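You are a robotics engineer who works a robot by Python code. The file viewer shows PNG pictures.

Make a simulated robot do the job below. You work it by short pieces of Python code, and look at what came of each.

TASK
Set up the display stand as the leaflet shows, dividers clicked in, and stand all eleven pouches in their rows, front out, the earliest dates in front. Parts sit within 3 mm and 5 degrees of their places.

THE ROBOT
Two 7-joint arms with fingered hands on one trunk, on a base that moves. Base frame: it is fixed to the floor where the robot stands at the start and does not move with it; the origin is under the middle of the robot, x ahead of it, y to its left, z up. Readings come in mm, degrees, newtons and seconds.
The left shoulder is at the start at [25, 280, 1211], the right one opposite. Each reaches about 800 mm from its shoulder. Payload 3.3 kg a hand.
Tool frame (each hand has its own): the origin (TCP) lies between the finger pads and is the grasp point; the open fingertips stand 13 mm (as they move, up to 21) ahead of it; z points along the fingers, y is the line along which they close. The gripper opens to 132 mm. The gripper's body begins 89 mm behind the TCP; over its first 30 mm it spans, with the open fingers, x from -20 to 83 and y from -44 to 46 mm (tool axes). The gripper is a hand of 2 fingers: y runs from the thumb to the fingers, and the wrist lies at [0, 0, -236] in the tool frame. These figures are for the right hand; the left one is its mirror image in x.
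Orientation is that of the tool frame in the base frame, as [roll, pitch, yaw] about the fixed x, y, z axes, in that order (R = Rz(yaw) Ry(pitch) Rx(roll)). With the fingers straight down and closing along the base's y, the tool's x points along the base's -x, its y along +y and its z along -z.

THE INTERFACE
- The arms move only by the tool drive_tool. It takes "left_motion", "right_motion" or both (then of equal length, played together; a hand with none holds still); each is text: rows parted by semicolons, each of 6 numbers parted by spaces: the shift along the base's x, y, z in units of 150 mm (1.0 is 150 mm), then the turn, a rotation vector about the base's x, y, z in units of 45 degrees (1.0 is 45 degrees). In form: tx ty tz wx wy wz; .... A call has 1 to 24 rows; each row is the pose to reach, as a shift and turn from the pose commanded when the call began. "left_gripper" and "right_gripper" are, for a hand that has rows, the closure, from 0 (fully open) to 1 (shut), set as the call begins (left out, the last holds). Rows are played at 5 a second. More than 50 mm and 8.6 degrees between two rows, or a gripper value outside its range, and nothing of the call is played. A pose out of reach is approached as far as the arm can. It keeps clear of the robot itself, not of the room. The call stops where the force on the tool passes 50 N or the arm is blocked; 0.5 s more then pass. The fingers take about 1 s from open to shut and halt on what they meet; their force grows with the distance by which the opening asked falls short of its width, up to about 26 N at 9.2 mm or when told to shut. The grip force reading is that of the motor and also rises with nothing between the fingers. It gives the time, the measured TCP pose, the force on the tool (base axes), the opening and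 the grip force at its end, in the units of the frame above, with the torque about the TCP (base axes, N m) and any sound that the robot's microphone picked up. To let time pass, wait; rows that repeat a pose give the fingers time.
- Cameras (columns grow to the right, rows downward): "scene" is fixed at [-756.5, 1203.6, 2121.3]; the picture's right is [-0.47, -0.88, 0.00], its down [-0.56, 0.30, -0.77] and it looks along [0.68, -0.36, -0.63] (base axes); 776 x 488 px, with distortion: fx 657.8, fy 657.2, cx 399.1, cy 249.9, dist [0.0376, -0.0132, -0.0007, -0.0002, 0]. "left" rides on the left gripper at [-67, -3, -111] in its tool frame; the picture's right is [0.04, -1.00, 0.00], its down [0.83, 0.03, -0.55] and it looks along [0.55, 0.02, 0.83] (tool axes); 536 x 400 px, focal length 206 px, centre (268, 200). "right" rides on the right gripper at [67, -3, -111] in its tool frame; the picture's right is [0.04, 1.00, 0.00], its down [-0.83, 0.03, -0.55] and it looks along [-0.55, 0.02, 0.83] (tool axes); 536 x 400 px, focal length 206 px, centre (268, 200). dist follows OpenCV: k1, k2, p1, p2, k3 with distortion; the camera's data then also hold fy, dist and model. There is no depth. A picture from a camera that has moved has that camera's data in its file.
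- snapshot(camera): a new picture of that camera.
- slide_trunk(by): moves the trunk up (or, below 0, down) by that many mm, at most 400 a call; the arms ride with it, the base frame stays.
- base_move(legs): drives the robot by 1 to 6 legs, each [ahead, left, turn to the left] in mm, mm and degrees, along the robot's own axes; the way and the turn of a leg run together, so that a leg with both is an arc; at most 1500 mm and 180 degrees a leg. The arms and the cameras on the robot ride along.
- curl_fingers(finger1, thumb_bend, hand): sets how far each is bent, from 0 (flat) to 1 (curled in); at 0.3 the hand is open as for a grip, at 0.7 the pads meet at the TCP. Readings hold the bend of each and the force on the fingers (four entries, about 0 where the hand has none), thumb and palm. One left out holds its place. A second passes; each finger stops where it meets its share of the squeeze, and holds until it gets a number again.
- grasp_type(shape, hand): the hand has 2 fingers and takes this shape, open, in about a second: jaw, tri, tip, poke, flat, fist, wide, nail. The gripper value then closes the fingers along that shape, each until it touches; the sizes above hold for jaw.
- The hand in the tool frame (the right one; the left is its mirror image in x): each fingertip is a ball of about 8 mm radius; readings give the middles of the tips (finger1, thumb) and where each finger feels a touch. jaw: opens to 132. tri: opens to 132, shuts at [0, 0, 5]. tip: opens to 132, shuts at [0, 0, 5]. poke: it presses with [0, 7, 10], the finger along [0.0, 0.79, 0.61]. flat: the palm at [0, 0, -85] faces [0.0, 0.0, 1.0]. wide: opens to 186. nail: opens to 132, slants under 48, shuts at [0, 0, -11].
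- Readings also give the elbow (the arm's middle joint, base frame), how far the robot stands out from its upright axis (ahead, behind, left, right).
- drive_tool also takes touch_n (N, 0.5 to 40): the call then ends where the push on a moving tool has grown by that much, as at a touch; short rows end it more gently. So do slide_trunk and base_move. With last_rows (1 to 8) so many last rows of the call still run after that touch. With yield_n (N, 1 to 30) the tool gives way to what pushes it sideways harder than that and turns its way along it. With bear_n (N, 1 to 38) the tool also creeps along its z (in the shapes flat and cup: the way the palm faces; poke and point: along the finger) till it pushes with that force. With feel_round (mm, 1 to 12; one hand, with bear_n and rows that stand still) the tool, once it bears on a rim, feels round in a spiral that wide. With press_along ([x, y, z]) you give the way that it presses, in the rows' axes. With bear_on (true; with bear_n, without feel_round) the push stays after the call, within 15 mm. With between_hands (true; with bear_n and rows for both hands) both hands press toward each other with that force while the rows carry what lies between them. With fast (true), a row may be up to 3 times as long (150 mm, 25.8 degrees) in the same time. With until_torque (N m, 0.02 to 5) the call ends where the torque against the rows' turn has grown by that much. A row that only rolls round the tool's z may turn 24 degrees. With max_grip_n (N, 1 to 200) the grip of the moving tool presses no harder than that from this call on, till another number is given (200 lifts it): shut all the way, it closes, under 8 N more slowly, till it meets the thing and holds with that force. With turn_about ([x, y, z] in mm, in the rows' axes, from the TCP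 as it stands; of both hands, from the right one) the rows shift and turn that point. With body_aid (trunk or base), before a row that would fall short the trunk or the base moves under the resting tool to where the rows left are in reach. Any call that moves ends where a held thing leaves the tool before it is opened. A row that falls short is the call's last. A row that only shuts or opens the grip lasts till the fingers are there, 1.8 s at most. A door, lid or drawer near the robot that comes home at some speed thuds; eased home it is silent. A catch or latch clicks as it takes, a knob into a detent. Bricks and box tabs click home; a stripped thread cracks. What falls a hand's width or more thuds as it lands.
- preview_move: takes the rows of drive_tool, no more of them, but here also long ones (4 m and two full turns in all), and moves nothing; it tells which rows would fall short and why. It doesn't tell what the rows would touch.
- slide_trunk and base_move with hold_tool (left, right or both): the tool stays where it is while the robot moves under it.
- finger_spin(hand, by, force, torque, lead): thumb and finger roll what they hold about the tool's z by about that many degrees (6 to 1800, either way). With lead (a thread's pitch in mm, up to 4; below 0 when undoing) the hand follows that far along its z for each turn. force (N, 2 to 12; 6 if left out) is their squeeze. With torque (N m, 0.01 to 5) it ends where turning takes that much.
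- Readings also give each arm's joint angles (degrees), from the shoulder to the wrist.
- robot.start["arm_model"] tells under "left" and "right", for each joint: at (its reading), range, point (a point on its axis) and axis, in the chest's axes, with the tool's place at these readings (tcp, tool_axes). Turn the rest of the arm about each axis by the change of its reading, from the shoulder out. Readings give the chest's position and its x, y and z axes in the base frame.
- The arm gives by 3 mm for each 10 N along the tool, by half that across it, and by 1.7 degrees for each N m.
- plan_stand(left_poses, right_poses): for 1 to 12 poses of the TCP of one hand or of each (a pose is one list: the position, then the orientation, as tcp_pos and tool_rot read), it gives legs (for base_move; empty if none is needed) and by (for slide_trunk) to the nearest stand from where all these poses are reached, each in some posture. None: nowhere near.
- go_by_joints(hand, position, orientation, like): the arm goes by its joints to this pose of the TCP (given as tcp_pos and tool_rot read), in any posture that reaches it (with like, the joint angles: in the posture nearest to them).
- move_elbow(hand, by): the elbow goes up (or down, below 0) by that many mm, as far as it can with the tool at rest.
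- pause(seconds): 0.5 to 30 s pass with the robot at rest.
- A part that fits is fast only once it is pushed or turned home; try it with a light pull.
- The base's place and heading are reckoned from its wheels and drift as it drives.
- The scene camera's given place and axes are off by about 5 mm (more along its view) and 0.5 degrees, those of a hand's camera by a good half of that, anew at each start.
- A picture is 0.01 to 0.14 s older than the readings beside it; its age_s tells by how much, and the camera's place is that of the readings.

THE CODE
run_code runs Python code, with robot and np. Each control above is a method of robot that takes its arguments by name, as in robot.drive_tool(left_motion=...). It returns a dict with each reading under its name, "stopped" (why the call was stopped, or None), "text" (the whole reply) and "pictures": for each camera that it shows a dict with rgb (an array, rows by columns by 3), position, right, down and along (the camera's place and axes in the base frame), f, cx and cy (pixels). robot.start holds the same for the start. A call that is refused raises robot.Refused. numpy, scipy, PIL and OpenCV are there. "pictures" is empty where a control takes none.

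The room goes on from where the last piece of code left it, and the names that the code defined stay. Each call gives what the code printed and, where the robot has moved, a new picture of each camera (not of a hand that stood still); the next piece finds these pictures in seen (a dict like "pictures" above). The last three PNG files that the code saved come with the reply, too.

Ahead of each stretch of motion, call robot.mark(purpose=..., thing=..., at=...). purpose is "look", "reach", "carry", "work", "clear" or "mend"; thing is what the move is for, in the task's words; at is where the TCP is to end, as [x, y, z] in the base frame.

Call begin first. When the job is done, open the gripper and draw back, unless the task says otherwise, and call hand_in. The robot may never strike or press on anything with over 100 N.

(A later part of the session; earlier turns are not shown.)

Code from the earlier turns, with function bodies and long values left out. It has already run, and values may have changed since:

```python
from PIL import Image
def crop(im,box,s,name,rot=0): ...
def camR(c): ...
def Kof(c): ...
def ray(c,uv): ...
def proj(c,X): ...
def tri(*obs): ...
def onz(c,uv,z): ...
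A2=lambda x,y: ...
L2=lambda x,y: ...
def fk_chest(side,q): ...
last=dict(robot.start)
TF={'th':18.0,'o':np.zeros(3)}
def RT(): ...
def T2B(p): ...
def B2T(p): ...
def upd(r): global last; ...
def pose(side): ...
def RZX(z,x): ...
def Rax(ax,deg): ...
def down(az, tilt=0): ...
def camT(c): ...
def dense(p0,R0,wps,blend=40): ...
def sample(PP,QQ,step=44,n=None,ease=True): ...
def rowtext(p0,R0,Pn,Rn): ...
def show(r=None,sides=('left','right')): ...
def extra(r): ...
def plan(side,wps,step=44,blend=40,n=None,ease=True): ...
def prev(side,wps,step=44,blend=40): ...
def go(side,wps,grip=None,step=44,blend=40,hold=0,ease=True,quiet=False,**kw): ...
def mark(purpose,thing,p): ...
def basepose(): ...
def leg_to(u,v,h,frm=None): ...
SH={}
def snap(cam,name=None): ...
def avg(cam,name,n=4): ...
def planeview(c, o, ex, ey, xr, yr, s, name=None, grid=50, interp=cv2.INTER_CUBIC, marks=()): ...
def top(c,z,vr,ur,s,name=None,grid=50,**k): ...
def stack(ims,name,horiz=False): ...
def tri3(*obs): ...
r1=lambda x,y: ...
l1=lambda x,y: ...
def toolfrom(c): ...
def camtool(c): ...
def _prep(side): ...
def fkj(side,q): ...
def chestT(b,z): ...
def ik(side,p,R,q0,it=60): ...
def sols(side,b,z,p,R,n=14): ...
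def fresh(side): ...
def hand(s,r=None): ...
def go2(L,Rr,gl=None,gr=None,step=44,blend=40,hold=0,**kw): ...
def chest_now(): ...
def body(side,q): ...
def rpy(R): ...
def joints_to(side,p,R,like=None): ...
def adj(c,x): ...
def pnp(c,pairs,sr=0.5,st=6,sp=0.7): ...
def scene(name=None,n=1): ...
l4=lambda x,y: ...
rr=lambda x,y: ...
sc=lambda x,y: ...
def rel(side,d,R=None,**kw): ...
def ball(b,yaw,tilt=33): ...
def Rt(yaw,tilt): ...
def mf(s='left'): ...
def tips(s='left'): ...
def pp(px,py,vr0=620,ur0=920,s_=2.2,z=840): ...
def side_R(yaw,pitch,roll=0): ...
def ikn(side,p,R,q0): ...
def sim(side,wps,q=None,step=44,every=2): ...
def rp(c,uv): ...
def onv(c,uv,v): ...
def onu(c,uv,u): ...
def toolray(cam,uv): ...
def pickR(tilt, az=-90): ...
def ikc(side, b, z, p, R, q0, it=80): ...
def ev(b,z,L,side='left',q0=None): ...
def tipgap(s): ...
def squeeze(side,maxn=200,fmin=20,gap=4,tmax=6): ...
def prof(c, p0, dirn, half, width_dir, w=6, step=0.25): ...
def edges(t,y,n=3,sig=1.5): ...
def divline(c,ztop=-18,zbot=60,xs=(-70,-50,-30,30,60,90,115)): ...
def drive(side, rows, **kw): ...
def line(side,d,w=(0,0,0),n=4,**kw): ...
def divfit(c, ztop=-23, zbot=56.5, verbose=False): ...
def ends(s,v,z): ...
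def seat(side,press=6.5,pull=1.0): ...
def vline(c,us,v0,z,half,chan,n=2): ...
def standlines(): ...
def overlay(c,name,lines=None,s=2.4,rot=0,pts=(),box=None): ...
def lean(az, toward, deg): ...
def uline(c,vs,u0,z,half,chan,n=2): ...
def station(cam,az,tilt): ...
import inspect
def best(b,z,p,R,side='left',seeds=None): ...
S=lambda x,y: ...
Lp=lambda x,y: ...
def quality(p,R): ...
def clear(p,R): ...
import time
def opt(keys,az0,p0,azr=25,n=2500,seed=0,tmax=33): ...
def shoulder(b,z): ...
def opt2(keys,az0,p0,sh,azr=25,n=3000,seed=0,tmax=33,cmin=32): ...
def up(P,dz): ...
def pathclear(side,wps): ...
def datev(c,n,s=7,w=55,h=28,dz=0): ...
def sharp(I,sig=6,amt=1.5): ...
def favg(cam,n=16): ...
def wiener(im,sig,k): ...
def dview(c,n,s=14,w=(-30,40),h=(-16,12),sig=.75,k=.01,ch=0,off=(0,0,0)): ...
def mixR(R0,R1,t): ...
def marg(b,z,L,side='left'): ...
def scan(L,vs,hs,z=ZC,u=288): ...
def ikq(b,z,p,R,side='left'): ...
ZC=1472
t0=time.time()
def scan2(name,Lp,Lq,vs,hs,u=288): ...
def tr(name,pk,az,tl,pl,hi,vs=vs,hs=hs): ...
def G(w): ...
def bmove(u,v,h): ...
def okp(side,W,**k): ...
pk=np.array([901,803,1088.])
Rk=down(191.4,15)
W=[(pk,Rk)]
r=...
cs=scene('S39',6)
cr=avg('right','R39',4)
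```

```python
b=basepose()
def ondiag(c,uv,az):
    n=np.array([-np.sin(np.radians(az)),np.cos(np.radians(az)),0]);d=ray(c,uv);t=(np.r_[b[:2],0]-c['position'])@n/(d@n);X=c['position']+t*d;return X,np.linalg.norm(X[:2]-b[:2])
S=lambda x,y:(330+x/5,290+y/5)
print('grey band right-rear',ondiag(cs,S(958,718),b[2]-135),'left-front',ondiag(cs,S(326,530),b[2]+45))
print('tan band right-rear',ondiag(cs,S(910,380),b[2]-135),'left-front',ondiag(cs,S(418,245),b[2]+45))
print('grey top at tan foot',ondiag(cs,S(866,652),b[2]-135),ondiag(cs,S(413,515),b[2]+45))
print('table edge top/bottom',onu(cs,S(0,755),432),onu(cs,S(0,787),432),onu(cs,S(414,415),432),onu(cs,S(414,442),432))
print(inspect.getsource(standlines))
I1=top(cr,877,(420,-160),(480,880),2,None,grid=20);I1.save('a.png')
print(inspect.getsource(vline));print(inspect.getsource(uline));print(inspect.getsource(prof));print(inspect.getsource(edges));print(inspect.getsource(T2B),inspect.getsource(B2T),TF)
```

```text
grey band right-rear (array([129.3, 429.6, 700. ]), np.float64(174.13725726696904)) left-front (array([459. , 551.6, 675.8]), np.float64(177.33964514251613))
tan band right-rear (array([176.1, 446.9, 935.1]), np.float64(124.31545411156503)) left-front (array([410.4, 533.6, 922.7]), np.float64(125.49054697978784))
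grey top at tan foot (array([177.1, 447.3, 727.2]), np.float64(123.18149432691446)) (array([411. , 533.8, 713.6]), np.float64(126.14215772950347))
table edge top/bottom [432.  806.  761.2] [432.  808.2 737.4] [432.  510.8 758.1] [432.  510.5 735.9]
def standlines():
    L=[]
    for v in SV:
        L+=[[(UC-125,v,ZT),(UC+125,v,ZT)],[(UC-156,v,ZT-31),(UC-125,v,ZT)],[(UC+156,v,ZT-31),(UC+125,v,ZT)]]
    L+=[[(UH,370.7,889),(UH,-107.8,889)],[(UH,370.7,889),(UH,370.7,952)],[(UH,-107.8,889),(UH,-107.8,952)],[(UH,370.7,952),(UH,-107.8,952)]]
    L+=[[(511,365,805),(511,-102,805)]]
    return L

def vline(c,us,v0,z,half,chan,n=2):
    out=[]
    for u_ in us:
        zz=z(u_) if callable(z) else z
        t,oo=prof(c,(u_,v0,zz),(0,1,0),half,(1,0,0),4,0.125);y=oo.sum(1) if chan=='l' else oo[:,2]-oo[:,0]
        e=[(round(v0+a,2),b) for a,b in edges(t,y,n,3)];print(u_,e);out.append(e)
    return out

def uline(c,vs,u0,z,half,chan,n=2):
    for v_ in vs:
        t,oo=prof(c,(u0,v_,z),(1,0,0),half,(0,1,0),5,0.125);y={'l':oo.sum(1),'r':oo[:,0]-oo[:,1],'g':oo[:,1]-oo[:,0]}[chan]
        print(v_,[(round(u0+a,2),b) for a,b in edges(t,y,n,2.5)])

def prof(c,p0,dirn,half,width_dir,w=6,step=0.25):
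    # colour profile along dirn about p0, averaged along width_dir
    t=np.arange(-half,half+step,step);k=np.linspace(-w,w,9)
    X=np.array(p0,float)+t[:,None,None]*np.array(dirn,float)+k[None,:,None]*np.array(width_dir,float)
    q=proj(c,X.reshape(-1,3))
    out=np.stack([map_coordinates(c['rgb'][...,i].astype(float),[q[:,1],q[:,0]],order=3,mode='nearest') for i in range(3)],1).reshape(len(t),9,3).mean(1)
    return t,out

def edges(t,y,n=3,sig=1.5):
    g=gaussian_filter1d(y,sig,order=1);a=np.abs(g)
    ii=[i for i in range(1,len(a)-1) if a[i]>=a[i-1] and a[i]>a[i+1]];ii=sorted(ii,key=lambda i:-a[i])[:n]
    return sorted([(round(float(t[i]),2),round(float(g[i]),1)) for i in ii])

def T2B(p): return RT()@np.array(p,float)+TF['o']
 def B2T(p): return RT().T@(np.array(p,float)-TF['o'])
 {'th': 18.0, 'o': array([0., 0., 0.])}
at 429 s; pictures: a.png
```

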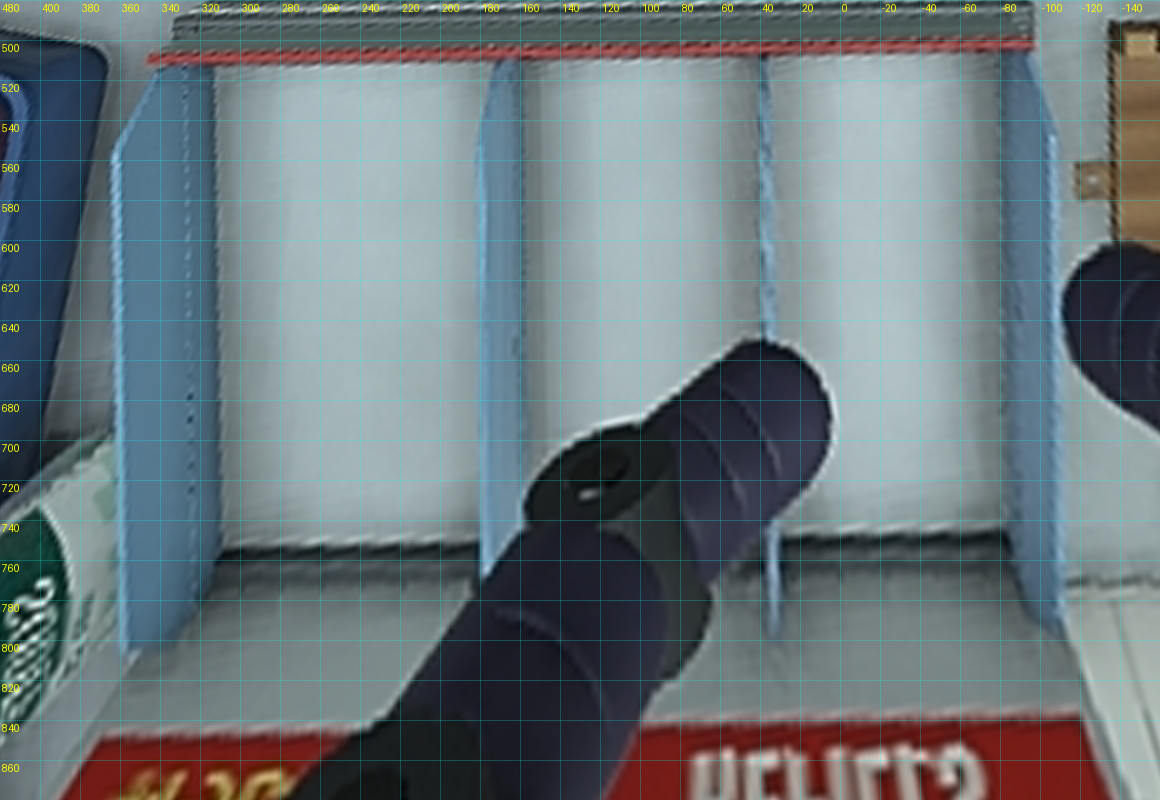

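```python
ZC=1437
Rk=down(190.2,15)
r=go('left',[(np.array([909,796.5,1050.]),Rk),(np.array([910,796,979.]),Rk)],step=30)
cl=avg('left','L96',2)
r=squeeze('left',gap=14)
show(None,('left',))
```

```text
>> left joints allow a turn about the tool's z of: [60.0, -360.0]
  >> stops so far: 1
t 430.6 stopped: None {}
left p [910.  794.7 980.5] z [0.253, 0.046, -0.966] x [-0.951, -0.171, -0.257] F [ 0.5 -0.6  0.8] M [-0.01, 0.06, -0.04] w 72.1 gf 0.1 
   q [76.4, 56.2, -109.2, 69.3, -49.0, -8.4, -130.3] elbow [ 684.3  872.8 1383.1]
  432.9 gap 14.0 gf 0.1 [0.64, 0.69] [0.1 0.  0. ]
  433.4 gap 2.6 gf 25.5 [0.71, 0.7] [-0.  -0.   0.1]
[[-0.8, 7.7, 2.2], [0.1, -10.6, 5.2]] [array([910.3, 802.6, 978.3]), array([913.5, 784.6, 975.1])]
t 433.4 stopped: None {}
left p [910.4 794.8 980.2] z [0.253, 0.046, -0.966] x [-0.951, -0.171, -0.257] F [ 0.8 -0.1 -0.1] M [0.0, -0.03, 0.01] w 5.4 gf 25.5 
   q [76.4, 56.2, -109.2, 69.3, -49.0, -8.4, -130.3] elbow [ 684.3  872.8 1383.1]
at 434 s; pictures: scene, left
```

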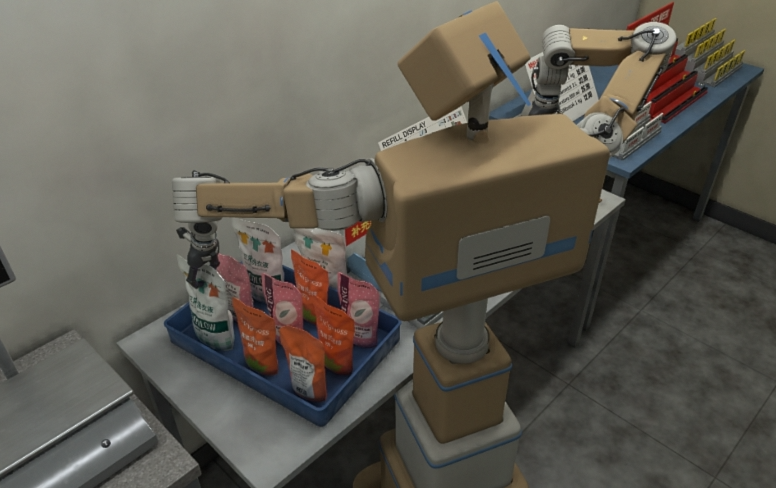

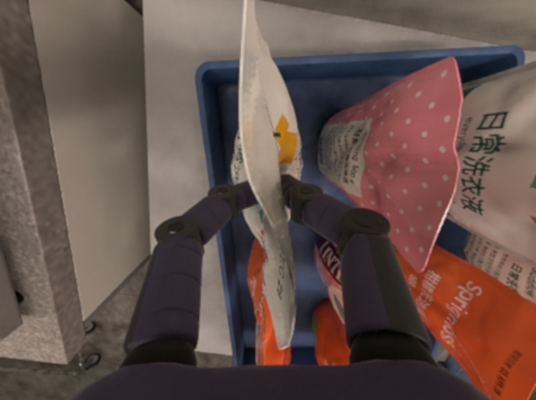

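```python
p,R=pose('left')
W=[(np.array([905,795,1218.]),R)]
W2=W+[(np.array([790,690,1218.]),down(225,15)),(np.array([690,560,1218.]),down(265,15)),(np.array([690,480,1218.]),down(269.3,15))]
q=sim('left',W2,every=3)
a=okp('left',W);b_=okp('left',W2,step=48)
if a:
    mark('carry','white pouch dated 03 DEC 29',[780,272,1003])
    r=go('left',W,step=36)
    print(last['left_fingertips'],last['chest position'])
    cs=scene('S40',3);cl=avg('left','L97',2)
    crop(cs['rgb'],(110,90,330,370),4,'a.png')
```

```text
0 [ 910.  795. 1006.] [80, 58, -109, 72, -53, -8, -130] wr [ 850.  784. 1235.] el [ 683.  876. 1394.]
3 [ 907.  795. 1138.] [99, 64, -104, 83, -76, -7, -127] wr [ 847.  784. 1366.] el [ 671.  901. 1452.]
6 [ 866.  760. 1218.] [125, 57, -123, 98, -83, 3, -97] wr [ 810.  737. 1446.] el [ 665.  885. 1523.]
9 [ 794.  692. 1218.] [127, 44, -125, 114, -83, 9, -48] wr [ 750.  650. 1446.] el [ 679.  826. 1558.]
12 [ 736.  620. 1218.] [123, 28, -119, 115, -83, 20, -11] wr [ 712.  564. 1446.] el [ 687.  744. 1571.]
15 [ 690.  528. 1218.] [119, 10, -113, 101, -83, 29, 14] wr [ 687.  467. 1446.] el [ 675.  651. 1566.]
17 [ 690.  480. 1218.] [118, 0, -116, 87, -83, 34, 12] wr [ 689.  419. 1446.] el [ 656.  604. 1561.]
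7 rows: every row is in reach
left fingertips at the last pose, as now bent (base frame): [[613.0, 1036.0, 1221.0], [621.0, 1026.0, 1212.0]]
17 rows: every row is in reach
left fingertips at the last pose, as now bent (base frame): [[506.0, 669.0, 1221.0], [518.0, 676.0, 1212.0]]
  >> left joints allow a turn about the tool's z of: [50.0, -290.0]
  >> stops so far: 1
t 439.0 stopped: None {}
left p [ 905.6  797.5 1218.2] z [0.251, 0.045, -0.967] x [-0.952, -0.171, -0.255] F [  0.9  -0.5 -10. ] M [0.04, -0.04, 0.0] w 2.4 gf 26.4 
   q [119.9, 62.0, -116.5, 85.1, -82.9, 1.1, -124.3] elbow [ 663.4  901.9 1506.4]
[[-0.1, 1.7, -1.1], [-0.7, -13.7, 6.9]] [131.7, 559.3, 1437.0]
at 440 s; pictures: scene, left, a.png
```

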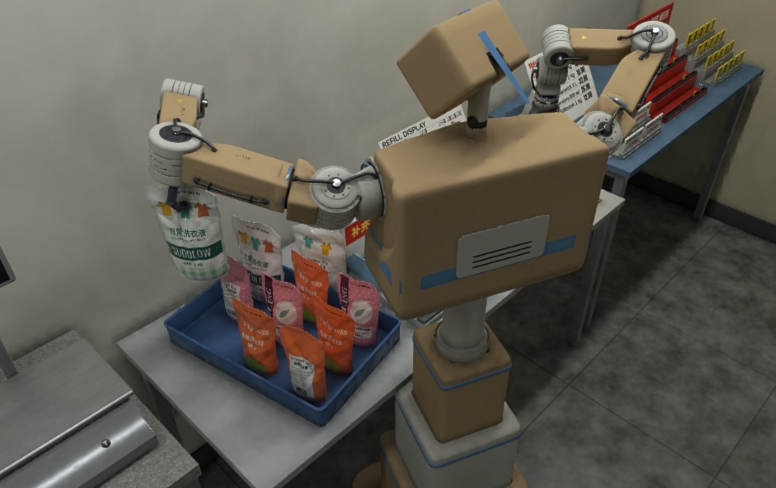

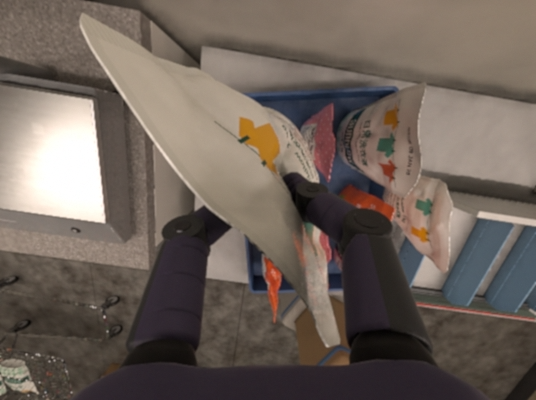

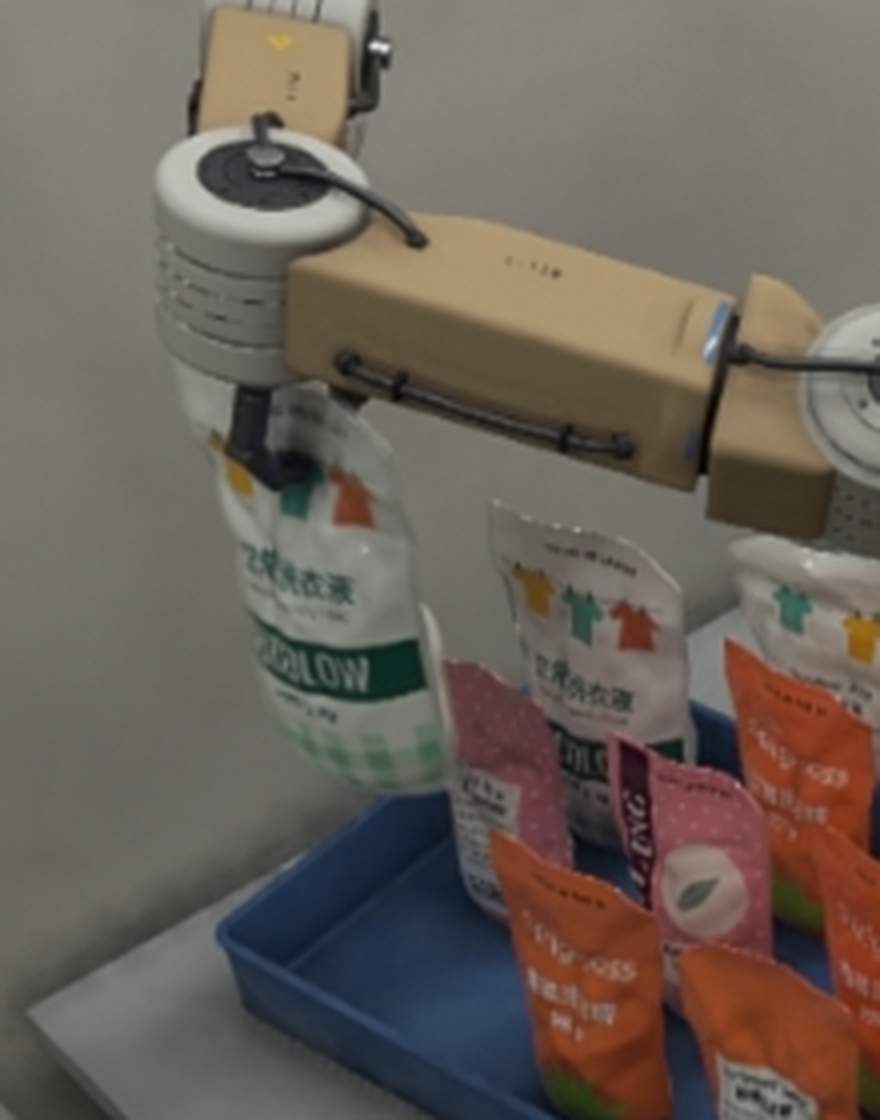

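```python
cs=SH['S40'];c0=SH['S38'];cl=SH['L97']
a0=np.array([np.cos(np.radians(10.5)),np.sin(np.radians(10.5)),0])
I0=planeview(c0,(903,800,0),-a0,(0,0,-1),(-130,130),(-1060,-720),2.4,None,20)
I1=planeview(cs,(898,800,238),-a0,(0,0,-1),(-130,130),(-1060,-720),2.4,None,20)
stack([I0,I1],'a.png',True)
Image.fromarray(cl['rgb']).resize((1340,1000),Image.LANCZOS).save('b.png')
print(tips(),hand('left'))
```

```text
{'ft_force': [1.0, -0.2, -10.0], 'ft_torque': [0.05, -0.03, 0.0], 'gripper_width': 2.4, 'finger_force': 26.4, 'shape': 'jaw', 'bend': [0.74, 0.7], 'finger forces': [0.0, 0.0, 0.0, 0.0, 0.0, 0.0], 'fingertips': [[-0.1, 1.7, -1.1], [-0.7, -13.7, 6.9]]}
[array([ 905.1,  799.1, 1219.3]), array([ 910.4,  784.4, 1211.7])] None
at 440 s; pictures: a.png, b.png
```

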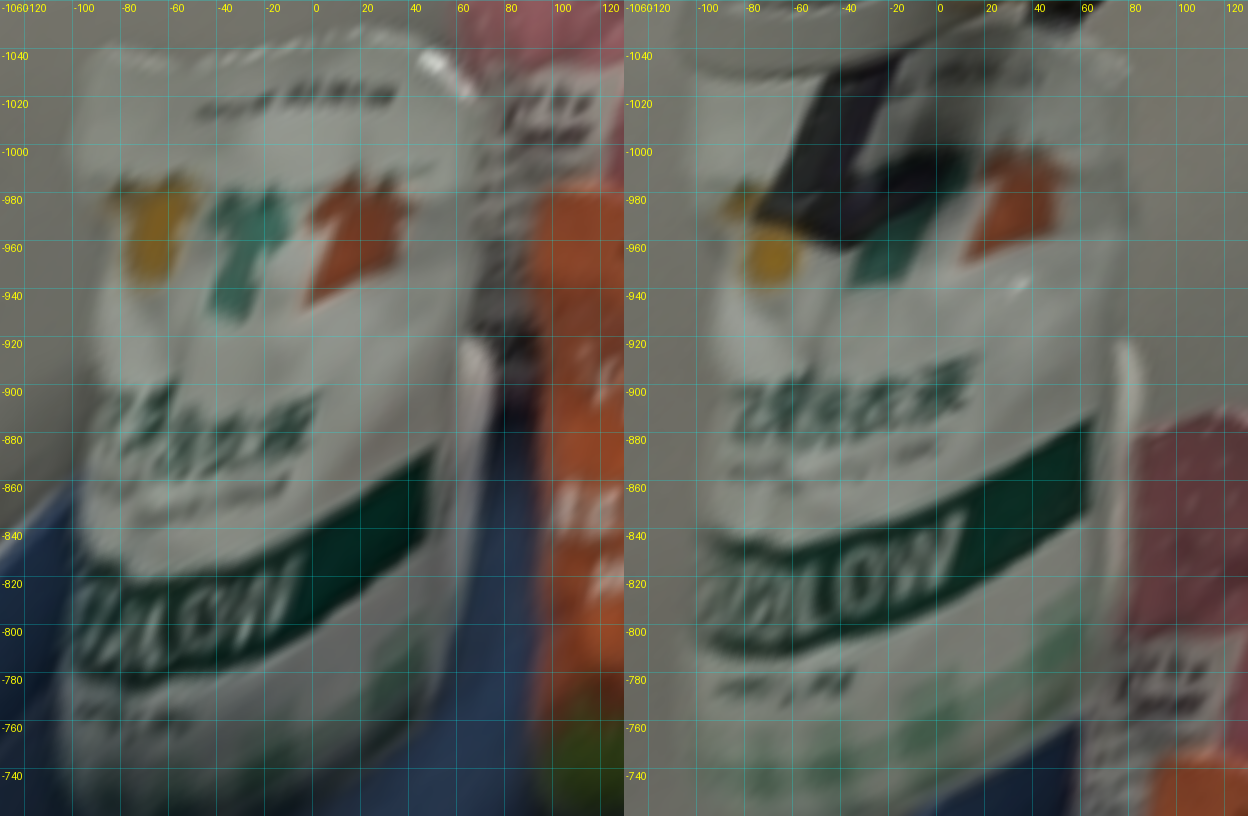

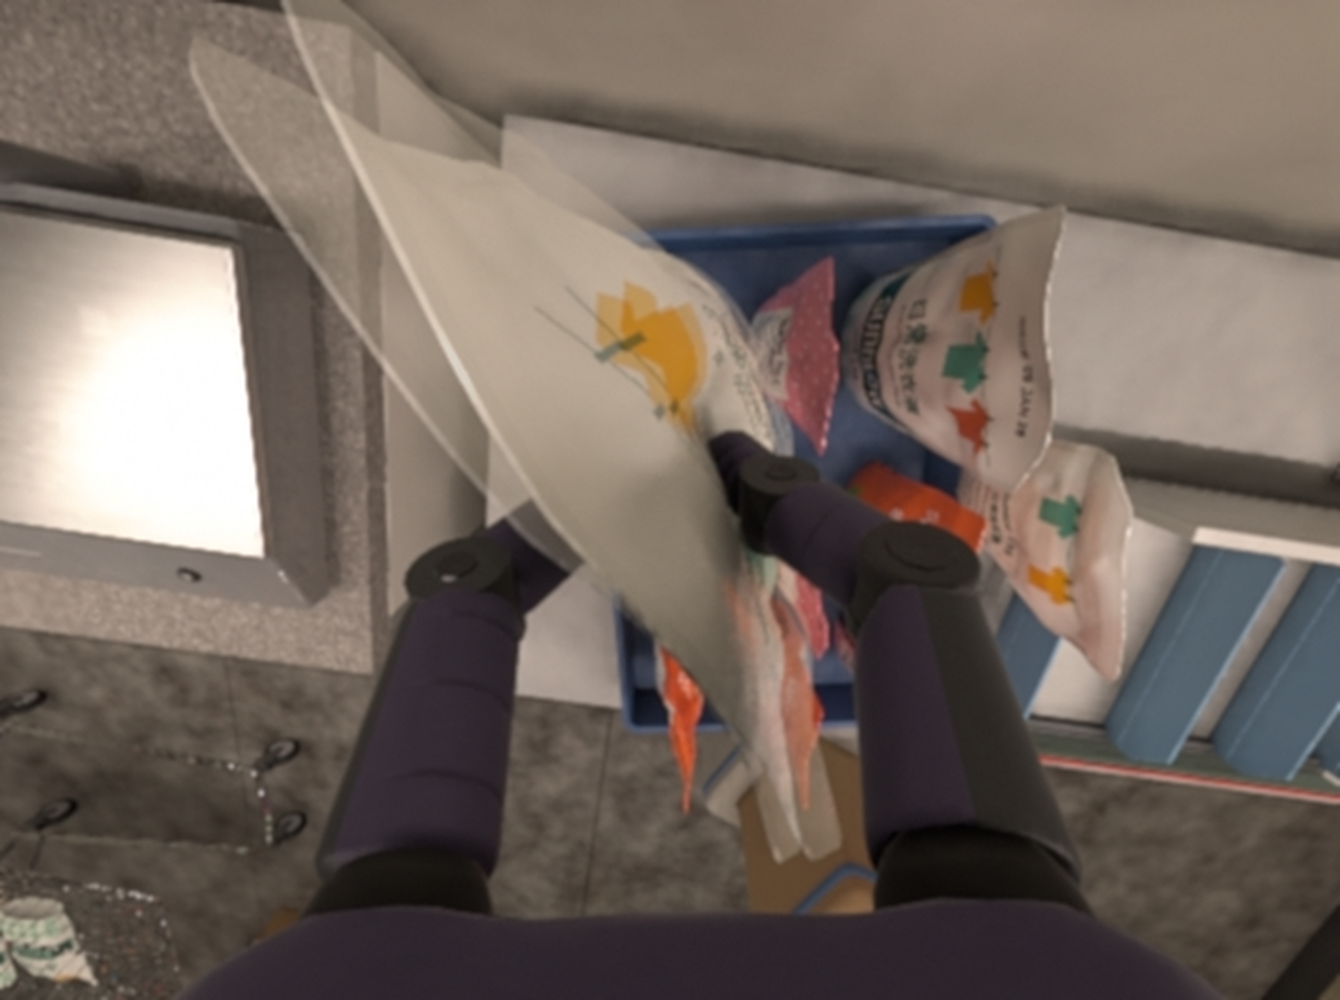

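```python
W=[(np.array([790,700,1222.]),down(222,15)),(np.array([685,590,1222.]),down(260,15)),(np.array([682,512,1222.]),down(269,15))]
if okp('left',W,step=30):
    r=go('left',W,step=30)
    print(last['left_fingertips'])
    if not r['stopped'] and last['left_ft_force'][2]<-8:
        bmove(288,250,-24.7);show(None,('left',));print(last['left_fingertips'])
        cs=scene('S41');cl=snap('left','L98');cr=snap('right','R40')
        overlay(cl,'a.png')
```

```text
18 rows: every row is in reach
left fingertips at the last pose, as now bent (base frame): [[489.0, 695.0, 1224.0], [503.0, 702.0, 1215.0]]
  >> left joints allow a turn about the tool's z of: [200.0, -150.0]
  >> stops so far: 1
t 446.5 stopped: None {}
left p [ 678.7  507.7 1221.9] z [0.002, 0.264, -0.965] x [-0.022, -0.964, -0.264] F [-1.2  0.5 -9.8] M [0.0, 0.01, -0.02] w 3.8 gf 25.7 
   q [124.8, 4.0, -120.1, 100.2, -73.5, 35.9, 20.1] elbow [ 651.7  632.8 1593.2]
[[-0.4, -1.0, -4.1], [-0.3, -14.8, 7.3]]
base None [290.2 257.  -24.9] chest z 1435.8
t 448.9 stopped: None {}
left p [ 675.7  271.1 1223.4] z [0.002, 0.262, -0.965] x [-0.022, -0.965, -0.262] F [ -0.7  -0.4 -10.6] M [0.01, 0.05, -0.03] w 3.2 gf 26.1 
   q [124.8, 4.2, -120.0, 100.5, -73.4, 35.7, 20.3] elbow [ 649.9  397.1 1594.1]
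[[0.1, -1.0, -2.7], [-0.3, -14.8, 7.3]]
at 449 s; pictures: scene, right, left, a.png
```

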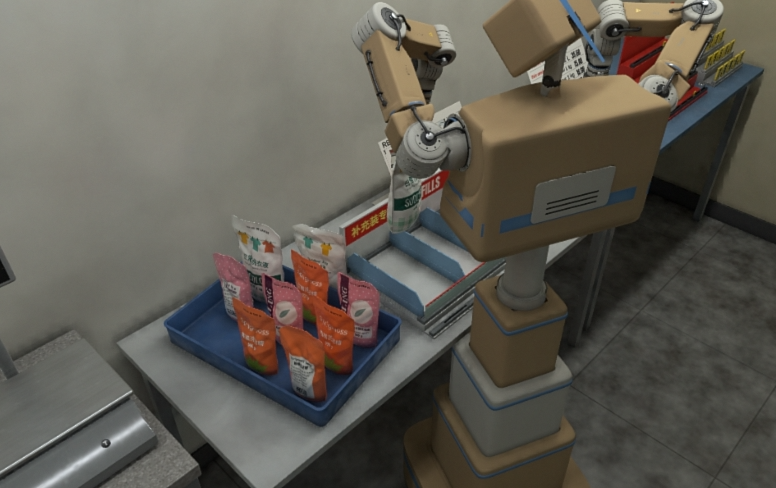

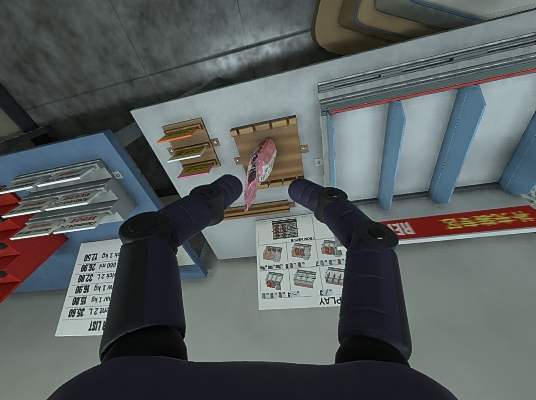

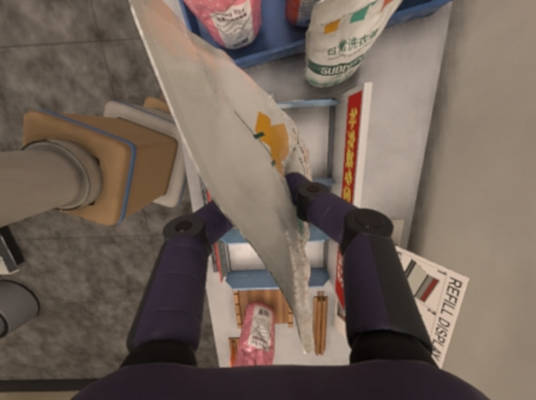

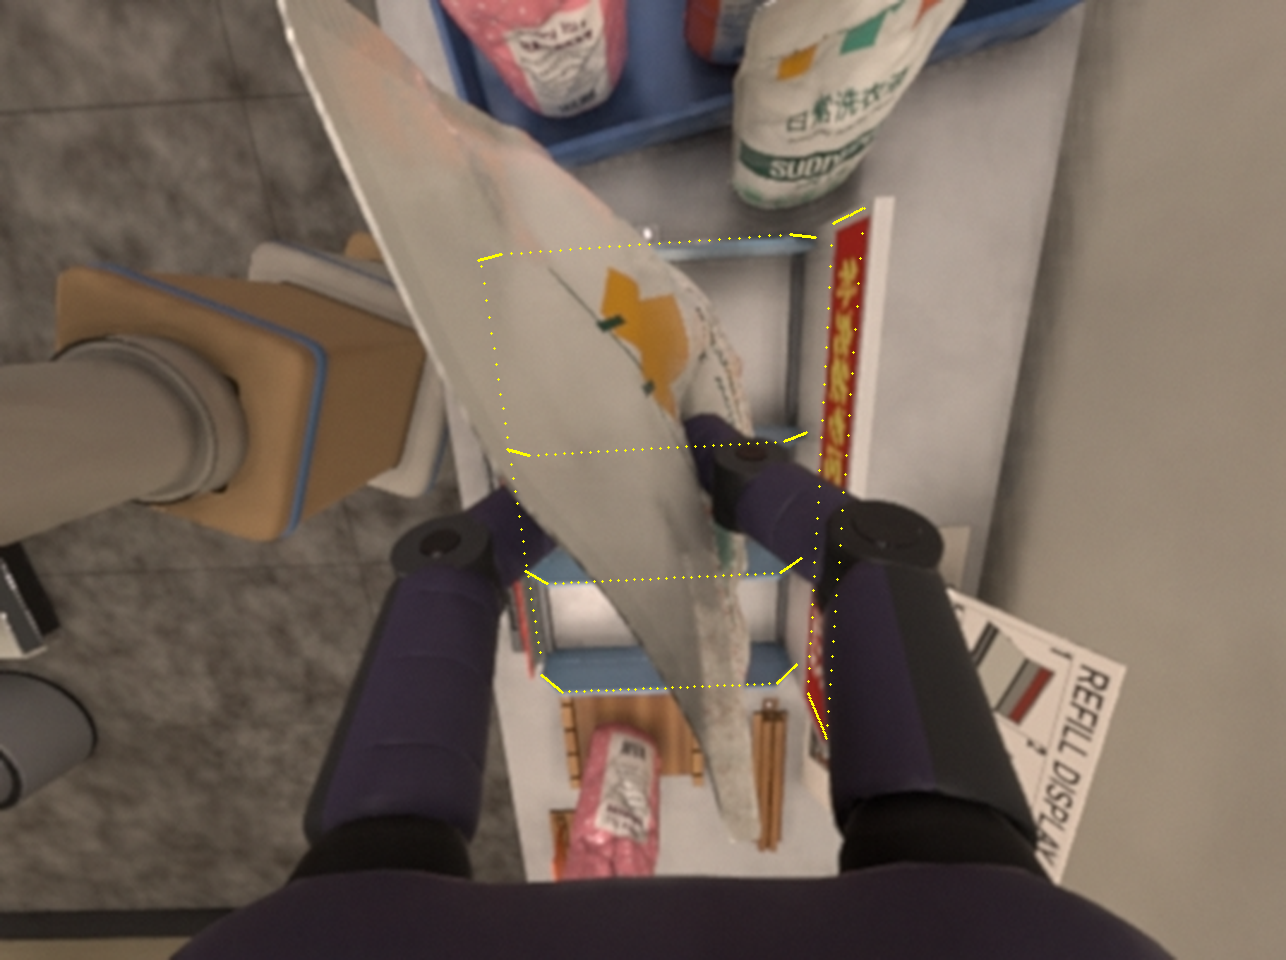

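```python
cr=SH['R40'];cl=SH['L98']
I1=top(cr,877,(420,-160),(480,880),1.5,None,grid=20);I2=top(cl,877,(420,-160),(480,880),1.5,None,grid=20);stack([I1,I2],'a.png')
Rq=down(269,15)
W=[(np.array([745,271,1185.]),Rq),(np.array([768,271,1108.]),Rq)]
if okp('left',W,step=25):
    r=go('left',W,step=25);print(last['left_fingertips'])
    cs=scene('S42');cl=snap('left','L99');cr=snap('right','R41')
    crop(cs['rgb'],(320,130,500,330),5,'b.png');crop(cr['rgb'],(380,40,536,330),4,'c.png')
```

```text
8 rows: every row is in reach
left fingertips at the last pose, as now bent (base frame): [[648.0, 498.0, 1110.0], [660.0, 505.0, 1099.0]]
  >> left joints allow a turn about the tool's z of: [180.0, -180.0]
  >> stops so far: 1
t 454.5 stopped: None {}
left p [ 768.6  274.5 1105.9] z [0.005, 0.259, -0.966] x [-0.02, -0.966, -0.259] F [ 0.1  1.5 -9.9] M [-0.02, 0.06, 0.01] w 2.7 gf 26.2 
   q [105.4, 1.1, -133.1, 73.3, -68.6, 27.4, 1.2] elbow [ 676.5  370.6 1496.6]
[[0.0, -0.3, -2.5], [-0.3, -14.8, 7.3]]
at 455 s; pictures: scene, left, a.png, b.png, c.png
```

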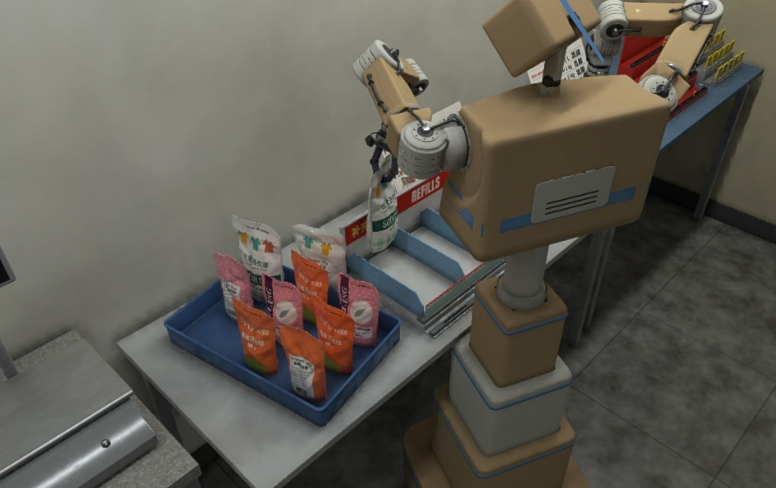

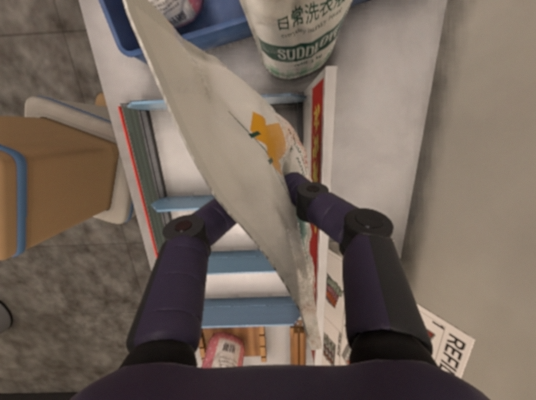

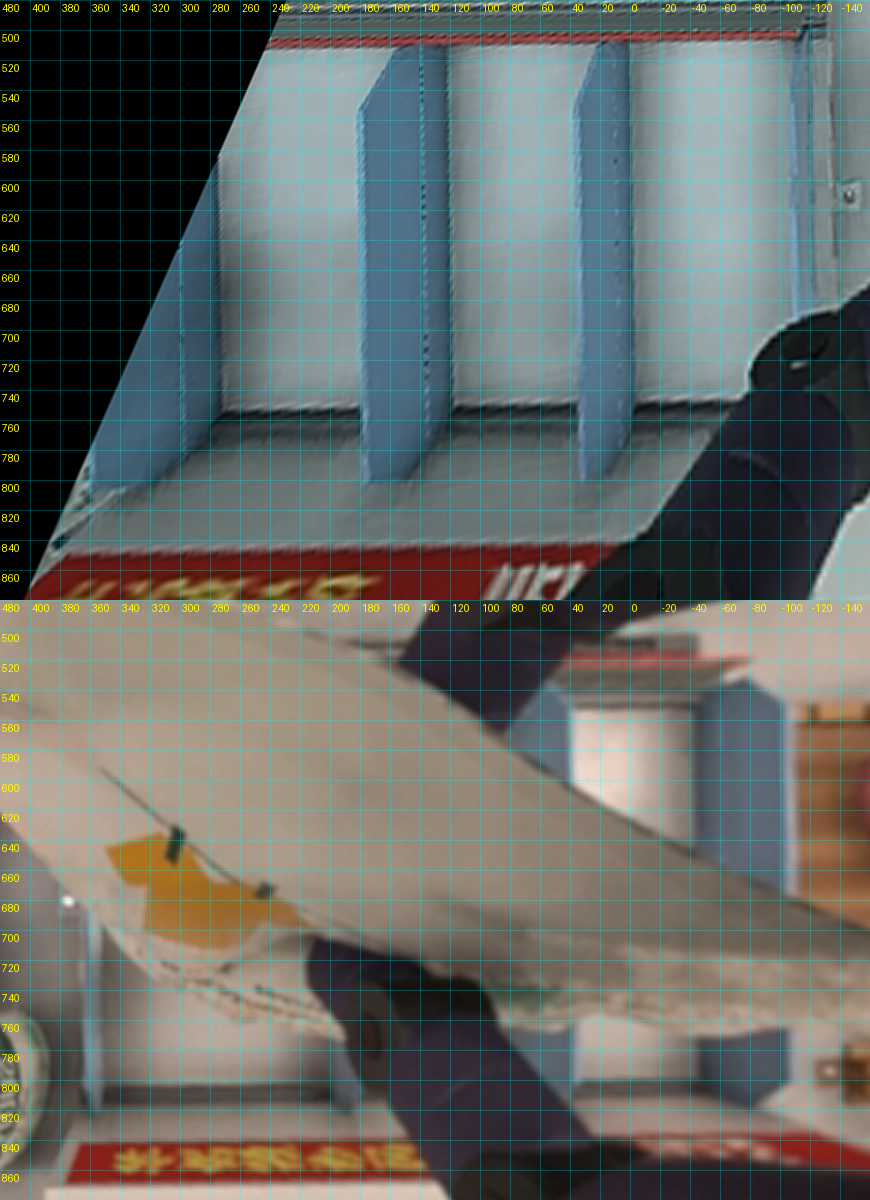

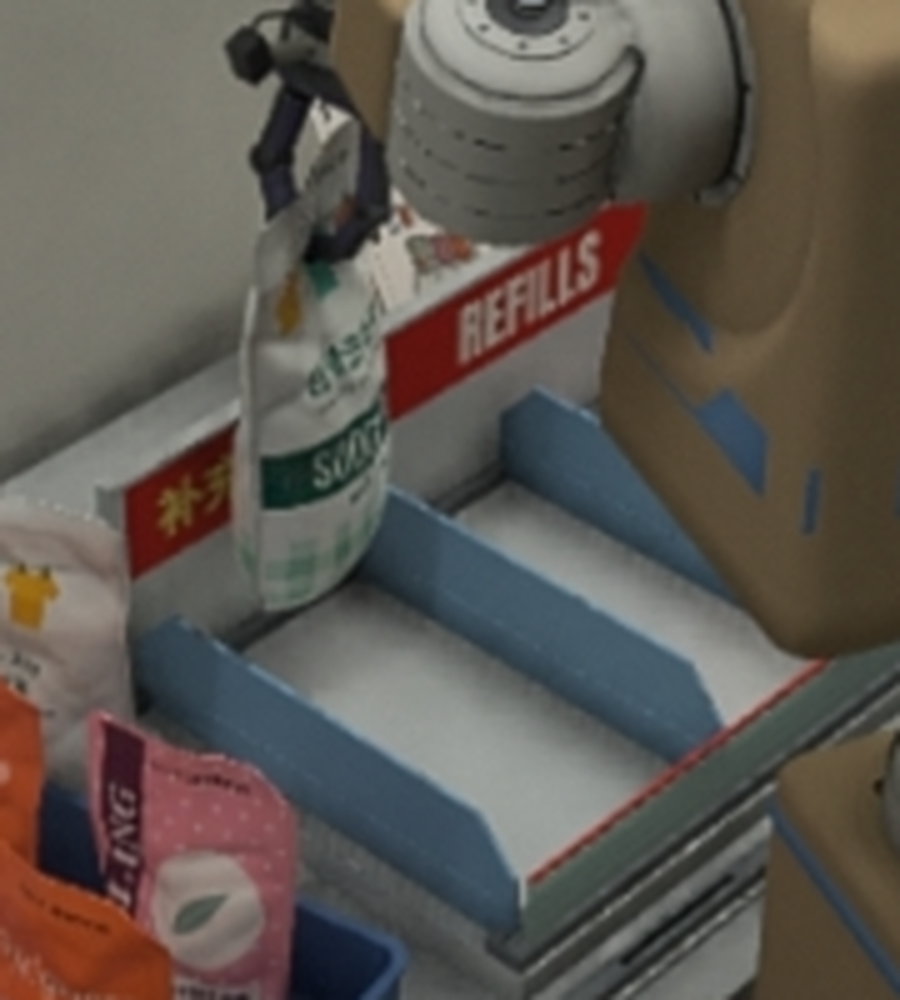

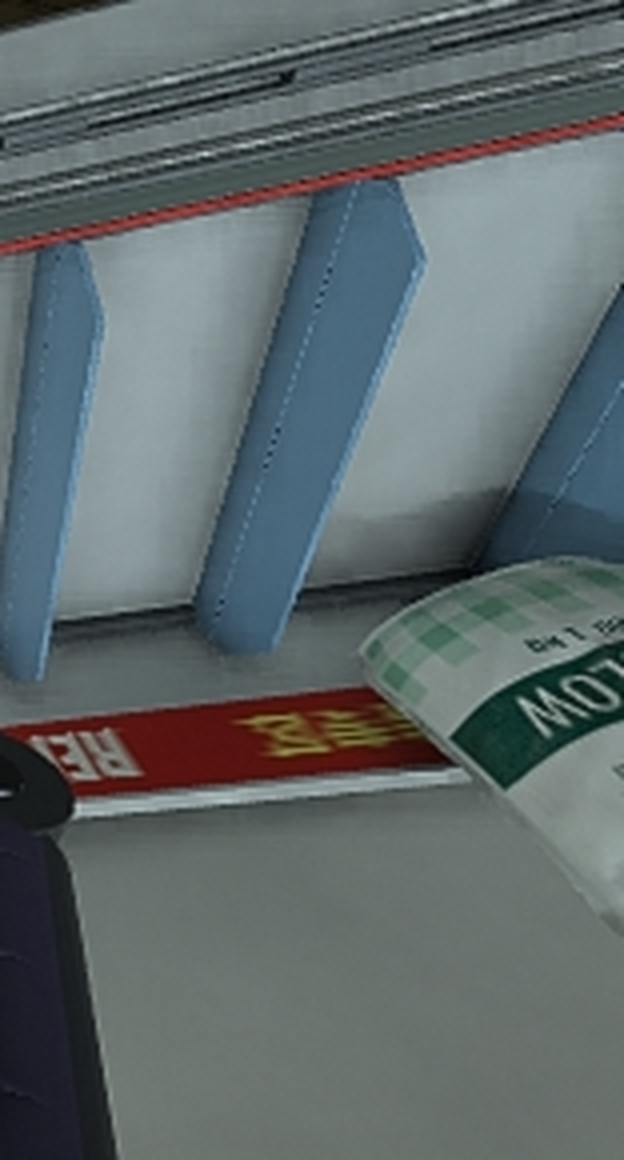

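```python
cs=SH['S42'];cr=SH['R41'];cl=SH['L99']
for z in (890,897,905): print(z,onz(cs,(320+268/5,130+610/5),z),onz(cr,(380+362/4,40+652/4),z))
p=pose('left')[0];m=[(p[1],p[0])]
stack([top(cs,897,(400,150),(680,860),3.2,None,20,marks=m),top(cr,897,(400,150),(680,860),3.2,None,20,marks=m)],'a.png')
overlay(cs,'b.png',s=5,box=(320,130,500,330))
```

```text
890 [755.9 332.9 890. ] [802.8 221.3 890. ]
897 [749.7 338.9 897. ] [795.8 214.8 897. ]
905 [742.5 345.6 905. ] [787.8 207.4 905. ]
at 455 s; pictures: a.png, b.png
```

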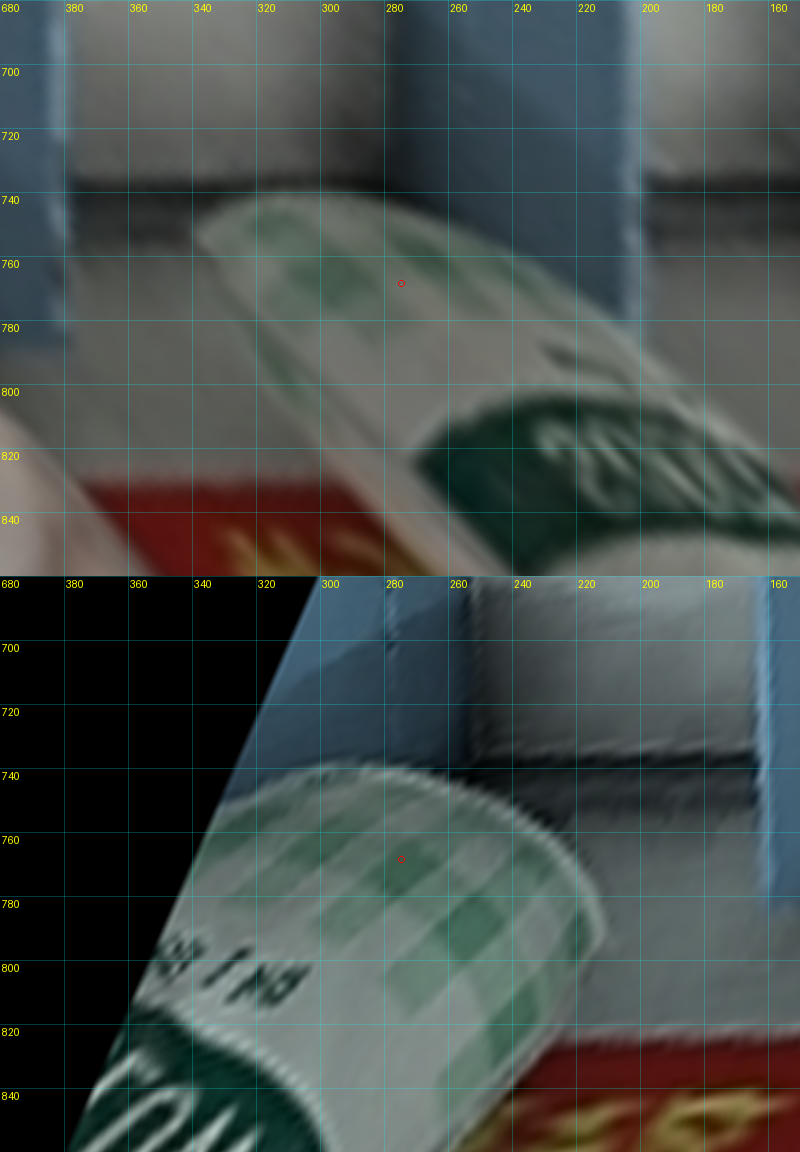

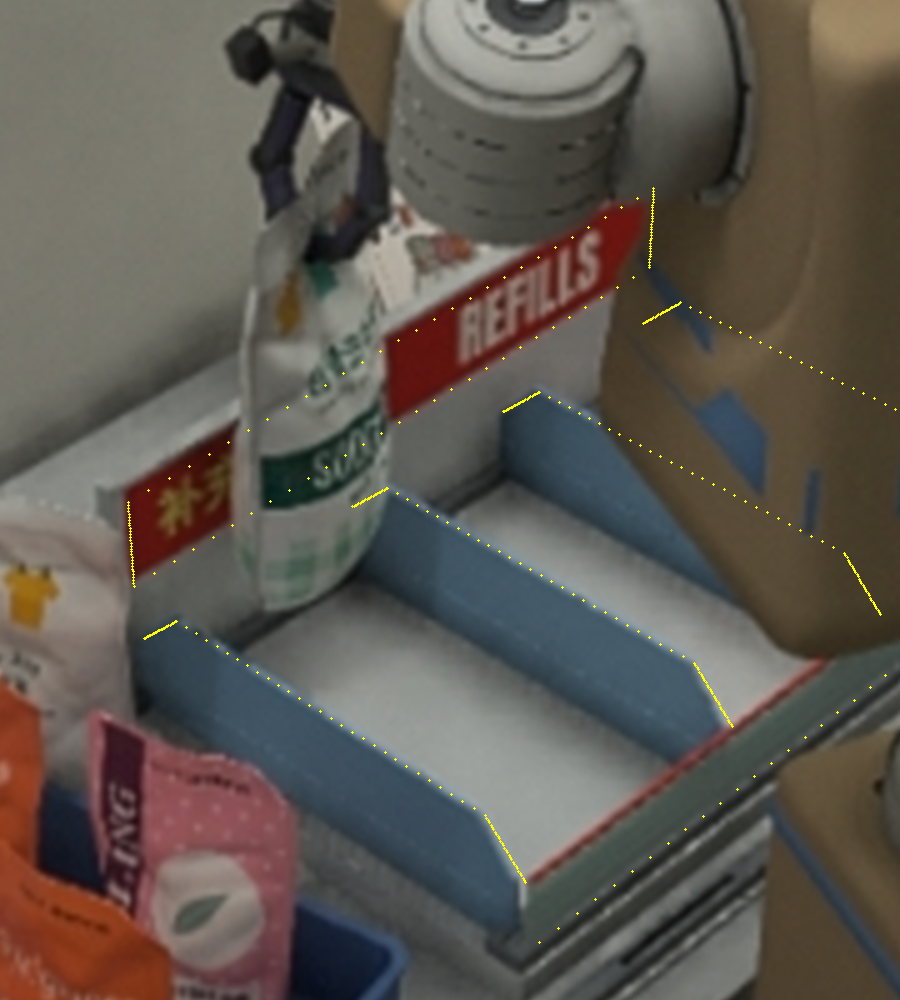

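```python
Rq=down(251,15)
r=go('left',[(np.array([775,271,1062.]),Rq),(np.array([778,270.5,1016.]),Rq)],step=14,hold=2);print(last['left_fingertips'])
cs=scene('S43');cl=snap('left','L100');cr=snap('right','R42')
p=pose('left')[0];m=[(p[1],p[0])];zb=p[2]-209
stack([top(cs,zb,(400,150),(680,860),3.2,None,20,marks=m),top(cr,zb,(400,150),(680,860),3.2,None,20,marks=m)],'a.png')
crop(cs['rgb'],(320,130,500,330),5,'b.png');crop(cr['rgb'],(380,40,536,330),4,'c.png')
```

```text
>> left joints allow a turn about the tool's z of: [160.0, -200.0]
  >> stops so far: 1
t 460.2 stopped: None {}
left p [ 777.5  272.  1015.8] z [0.082, 0.242, -0.967] x [-0.312, -0.915, -0.255] F [-0.2 -0.  -9.7] M [-0.03, 0.04, -0.05] w 2.7 gf 25.9 
   q [88.8, 0.4, -128.6, 62.2, -68.6, 10.8, -19.9] elbow [ 678.4  363.4 1416.1]
[[0.0, -0.3, -2.5], [-0.3, -14.8, 7.3]]
at 461 s; pictures: scene, left, a.png, b.png, c.png
```

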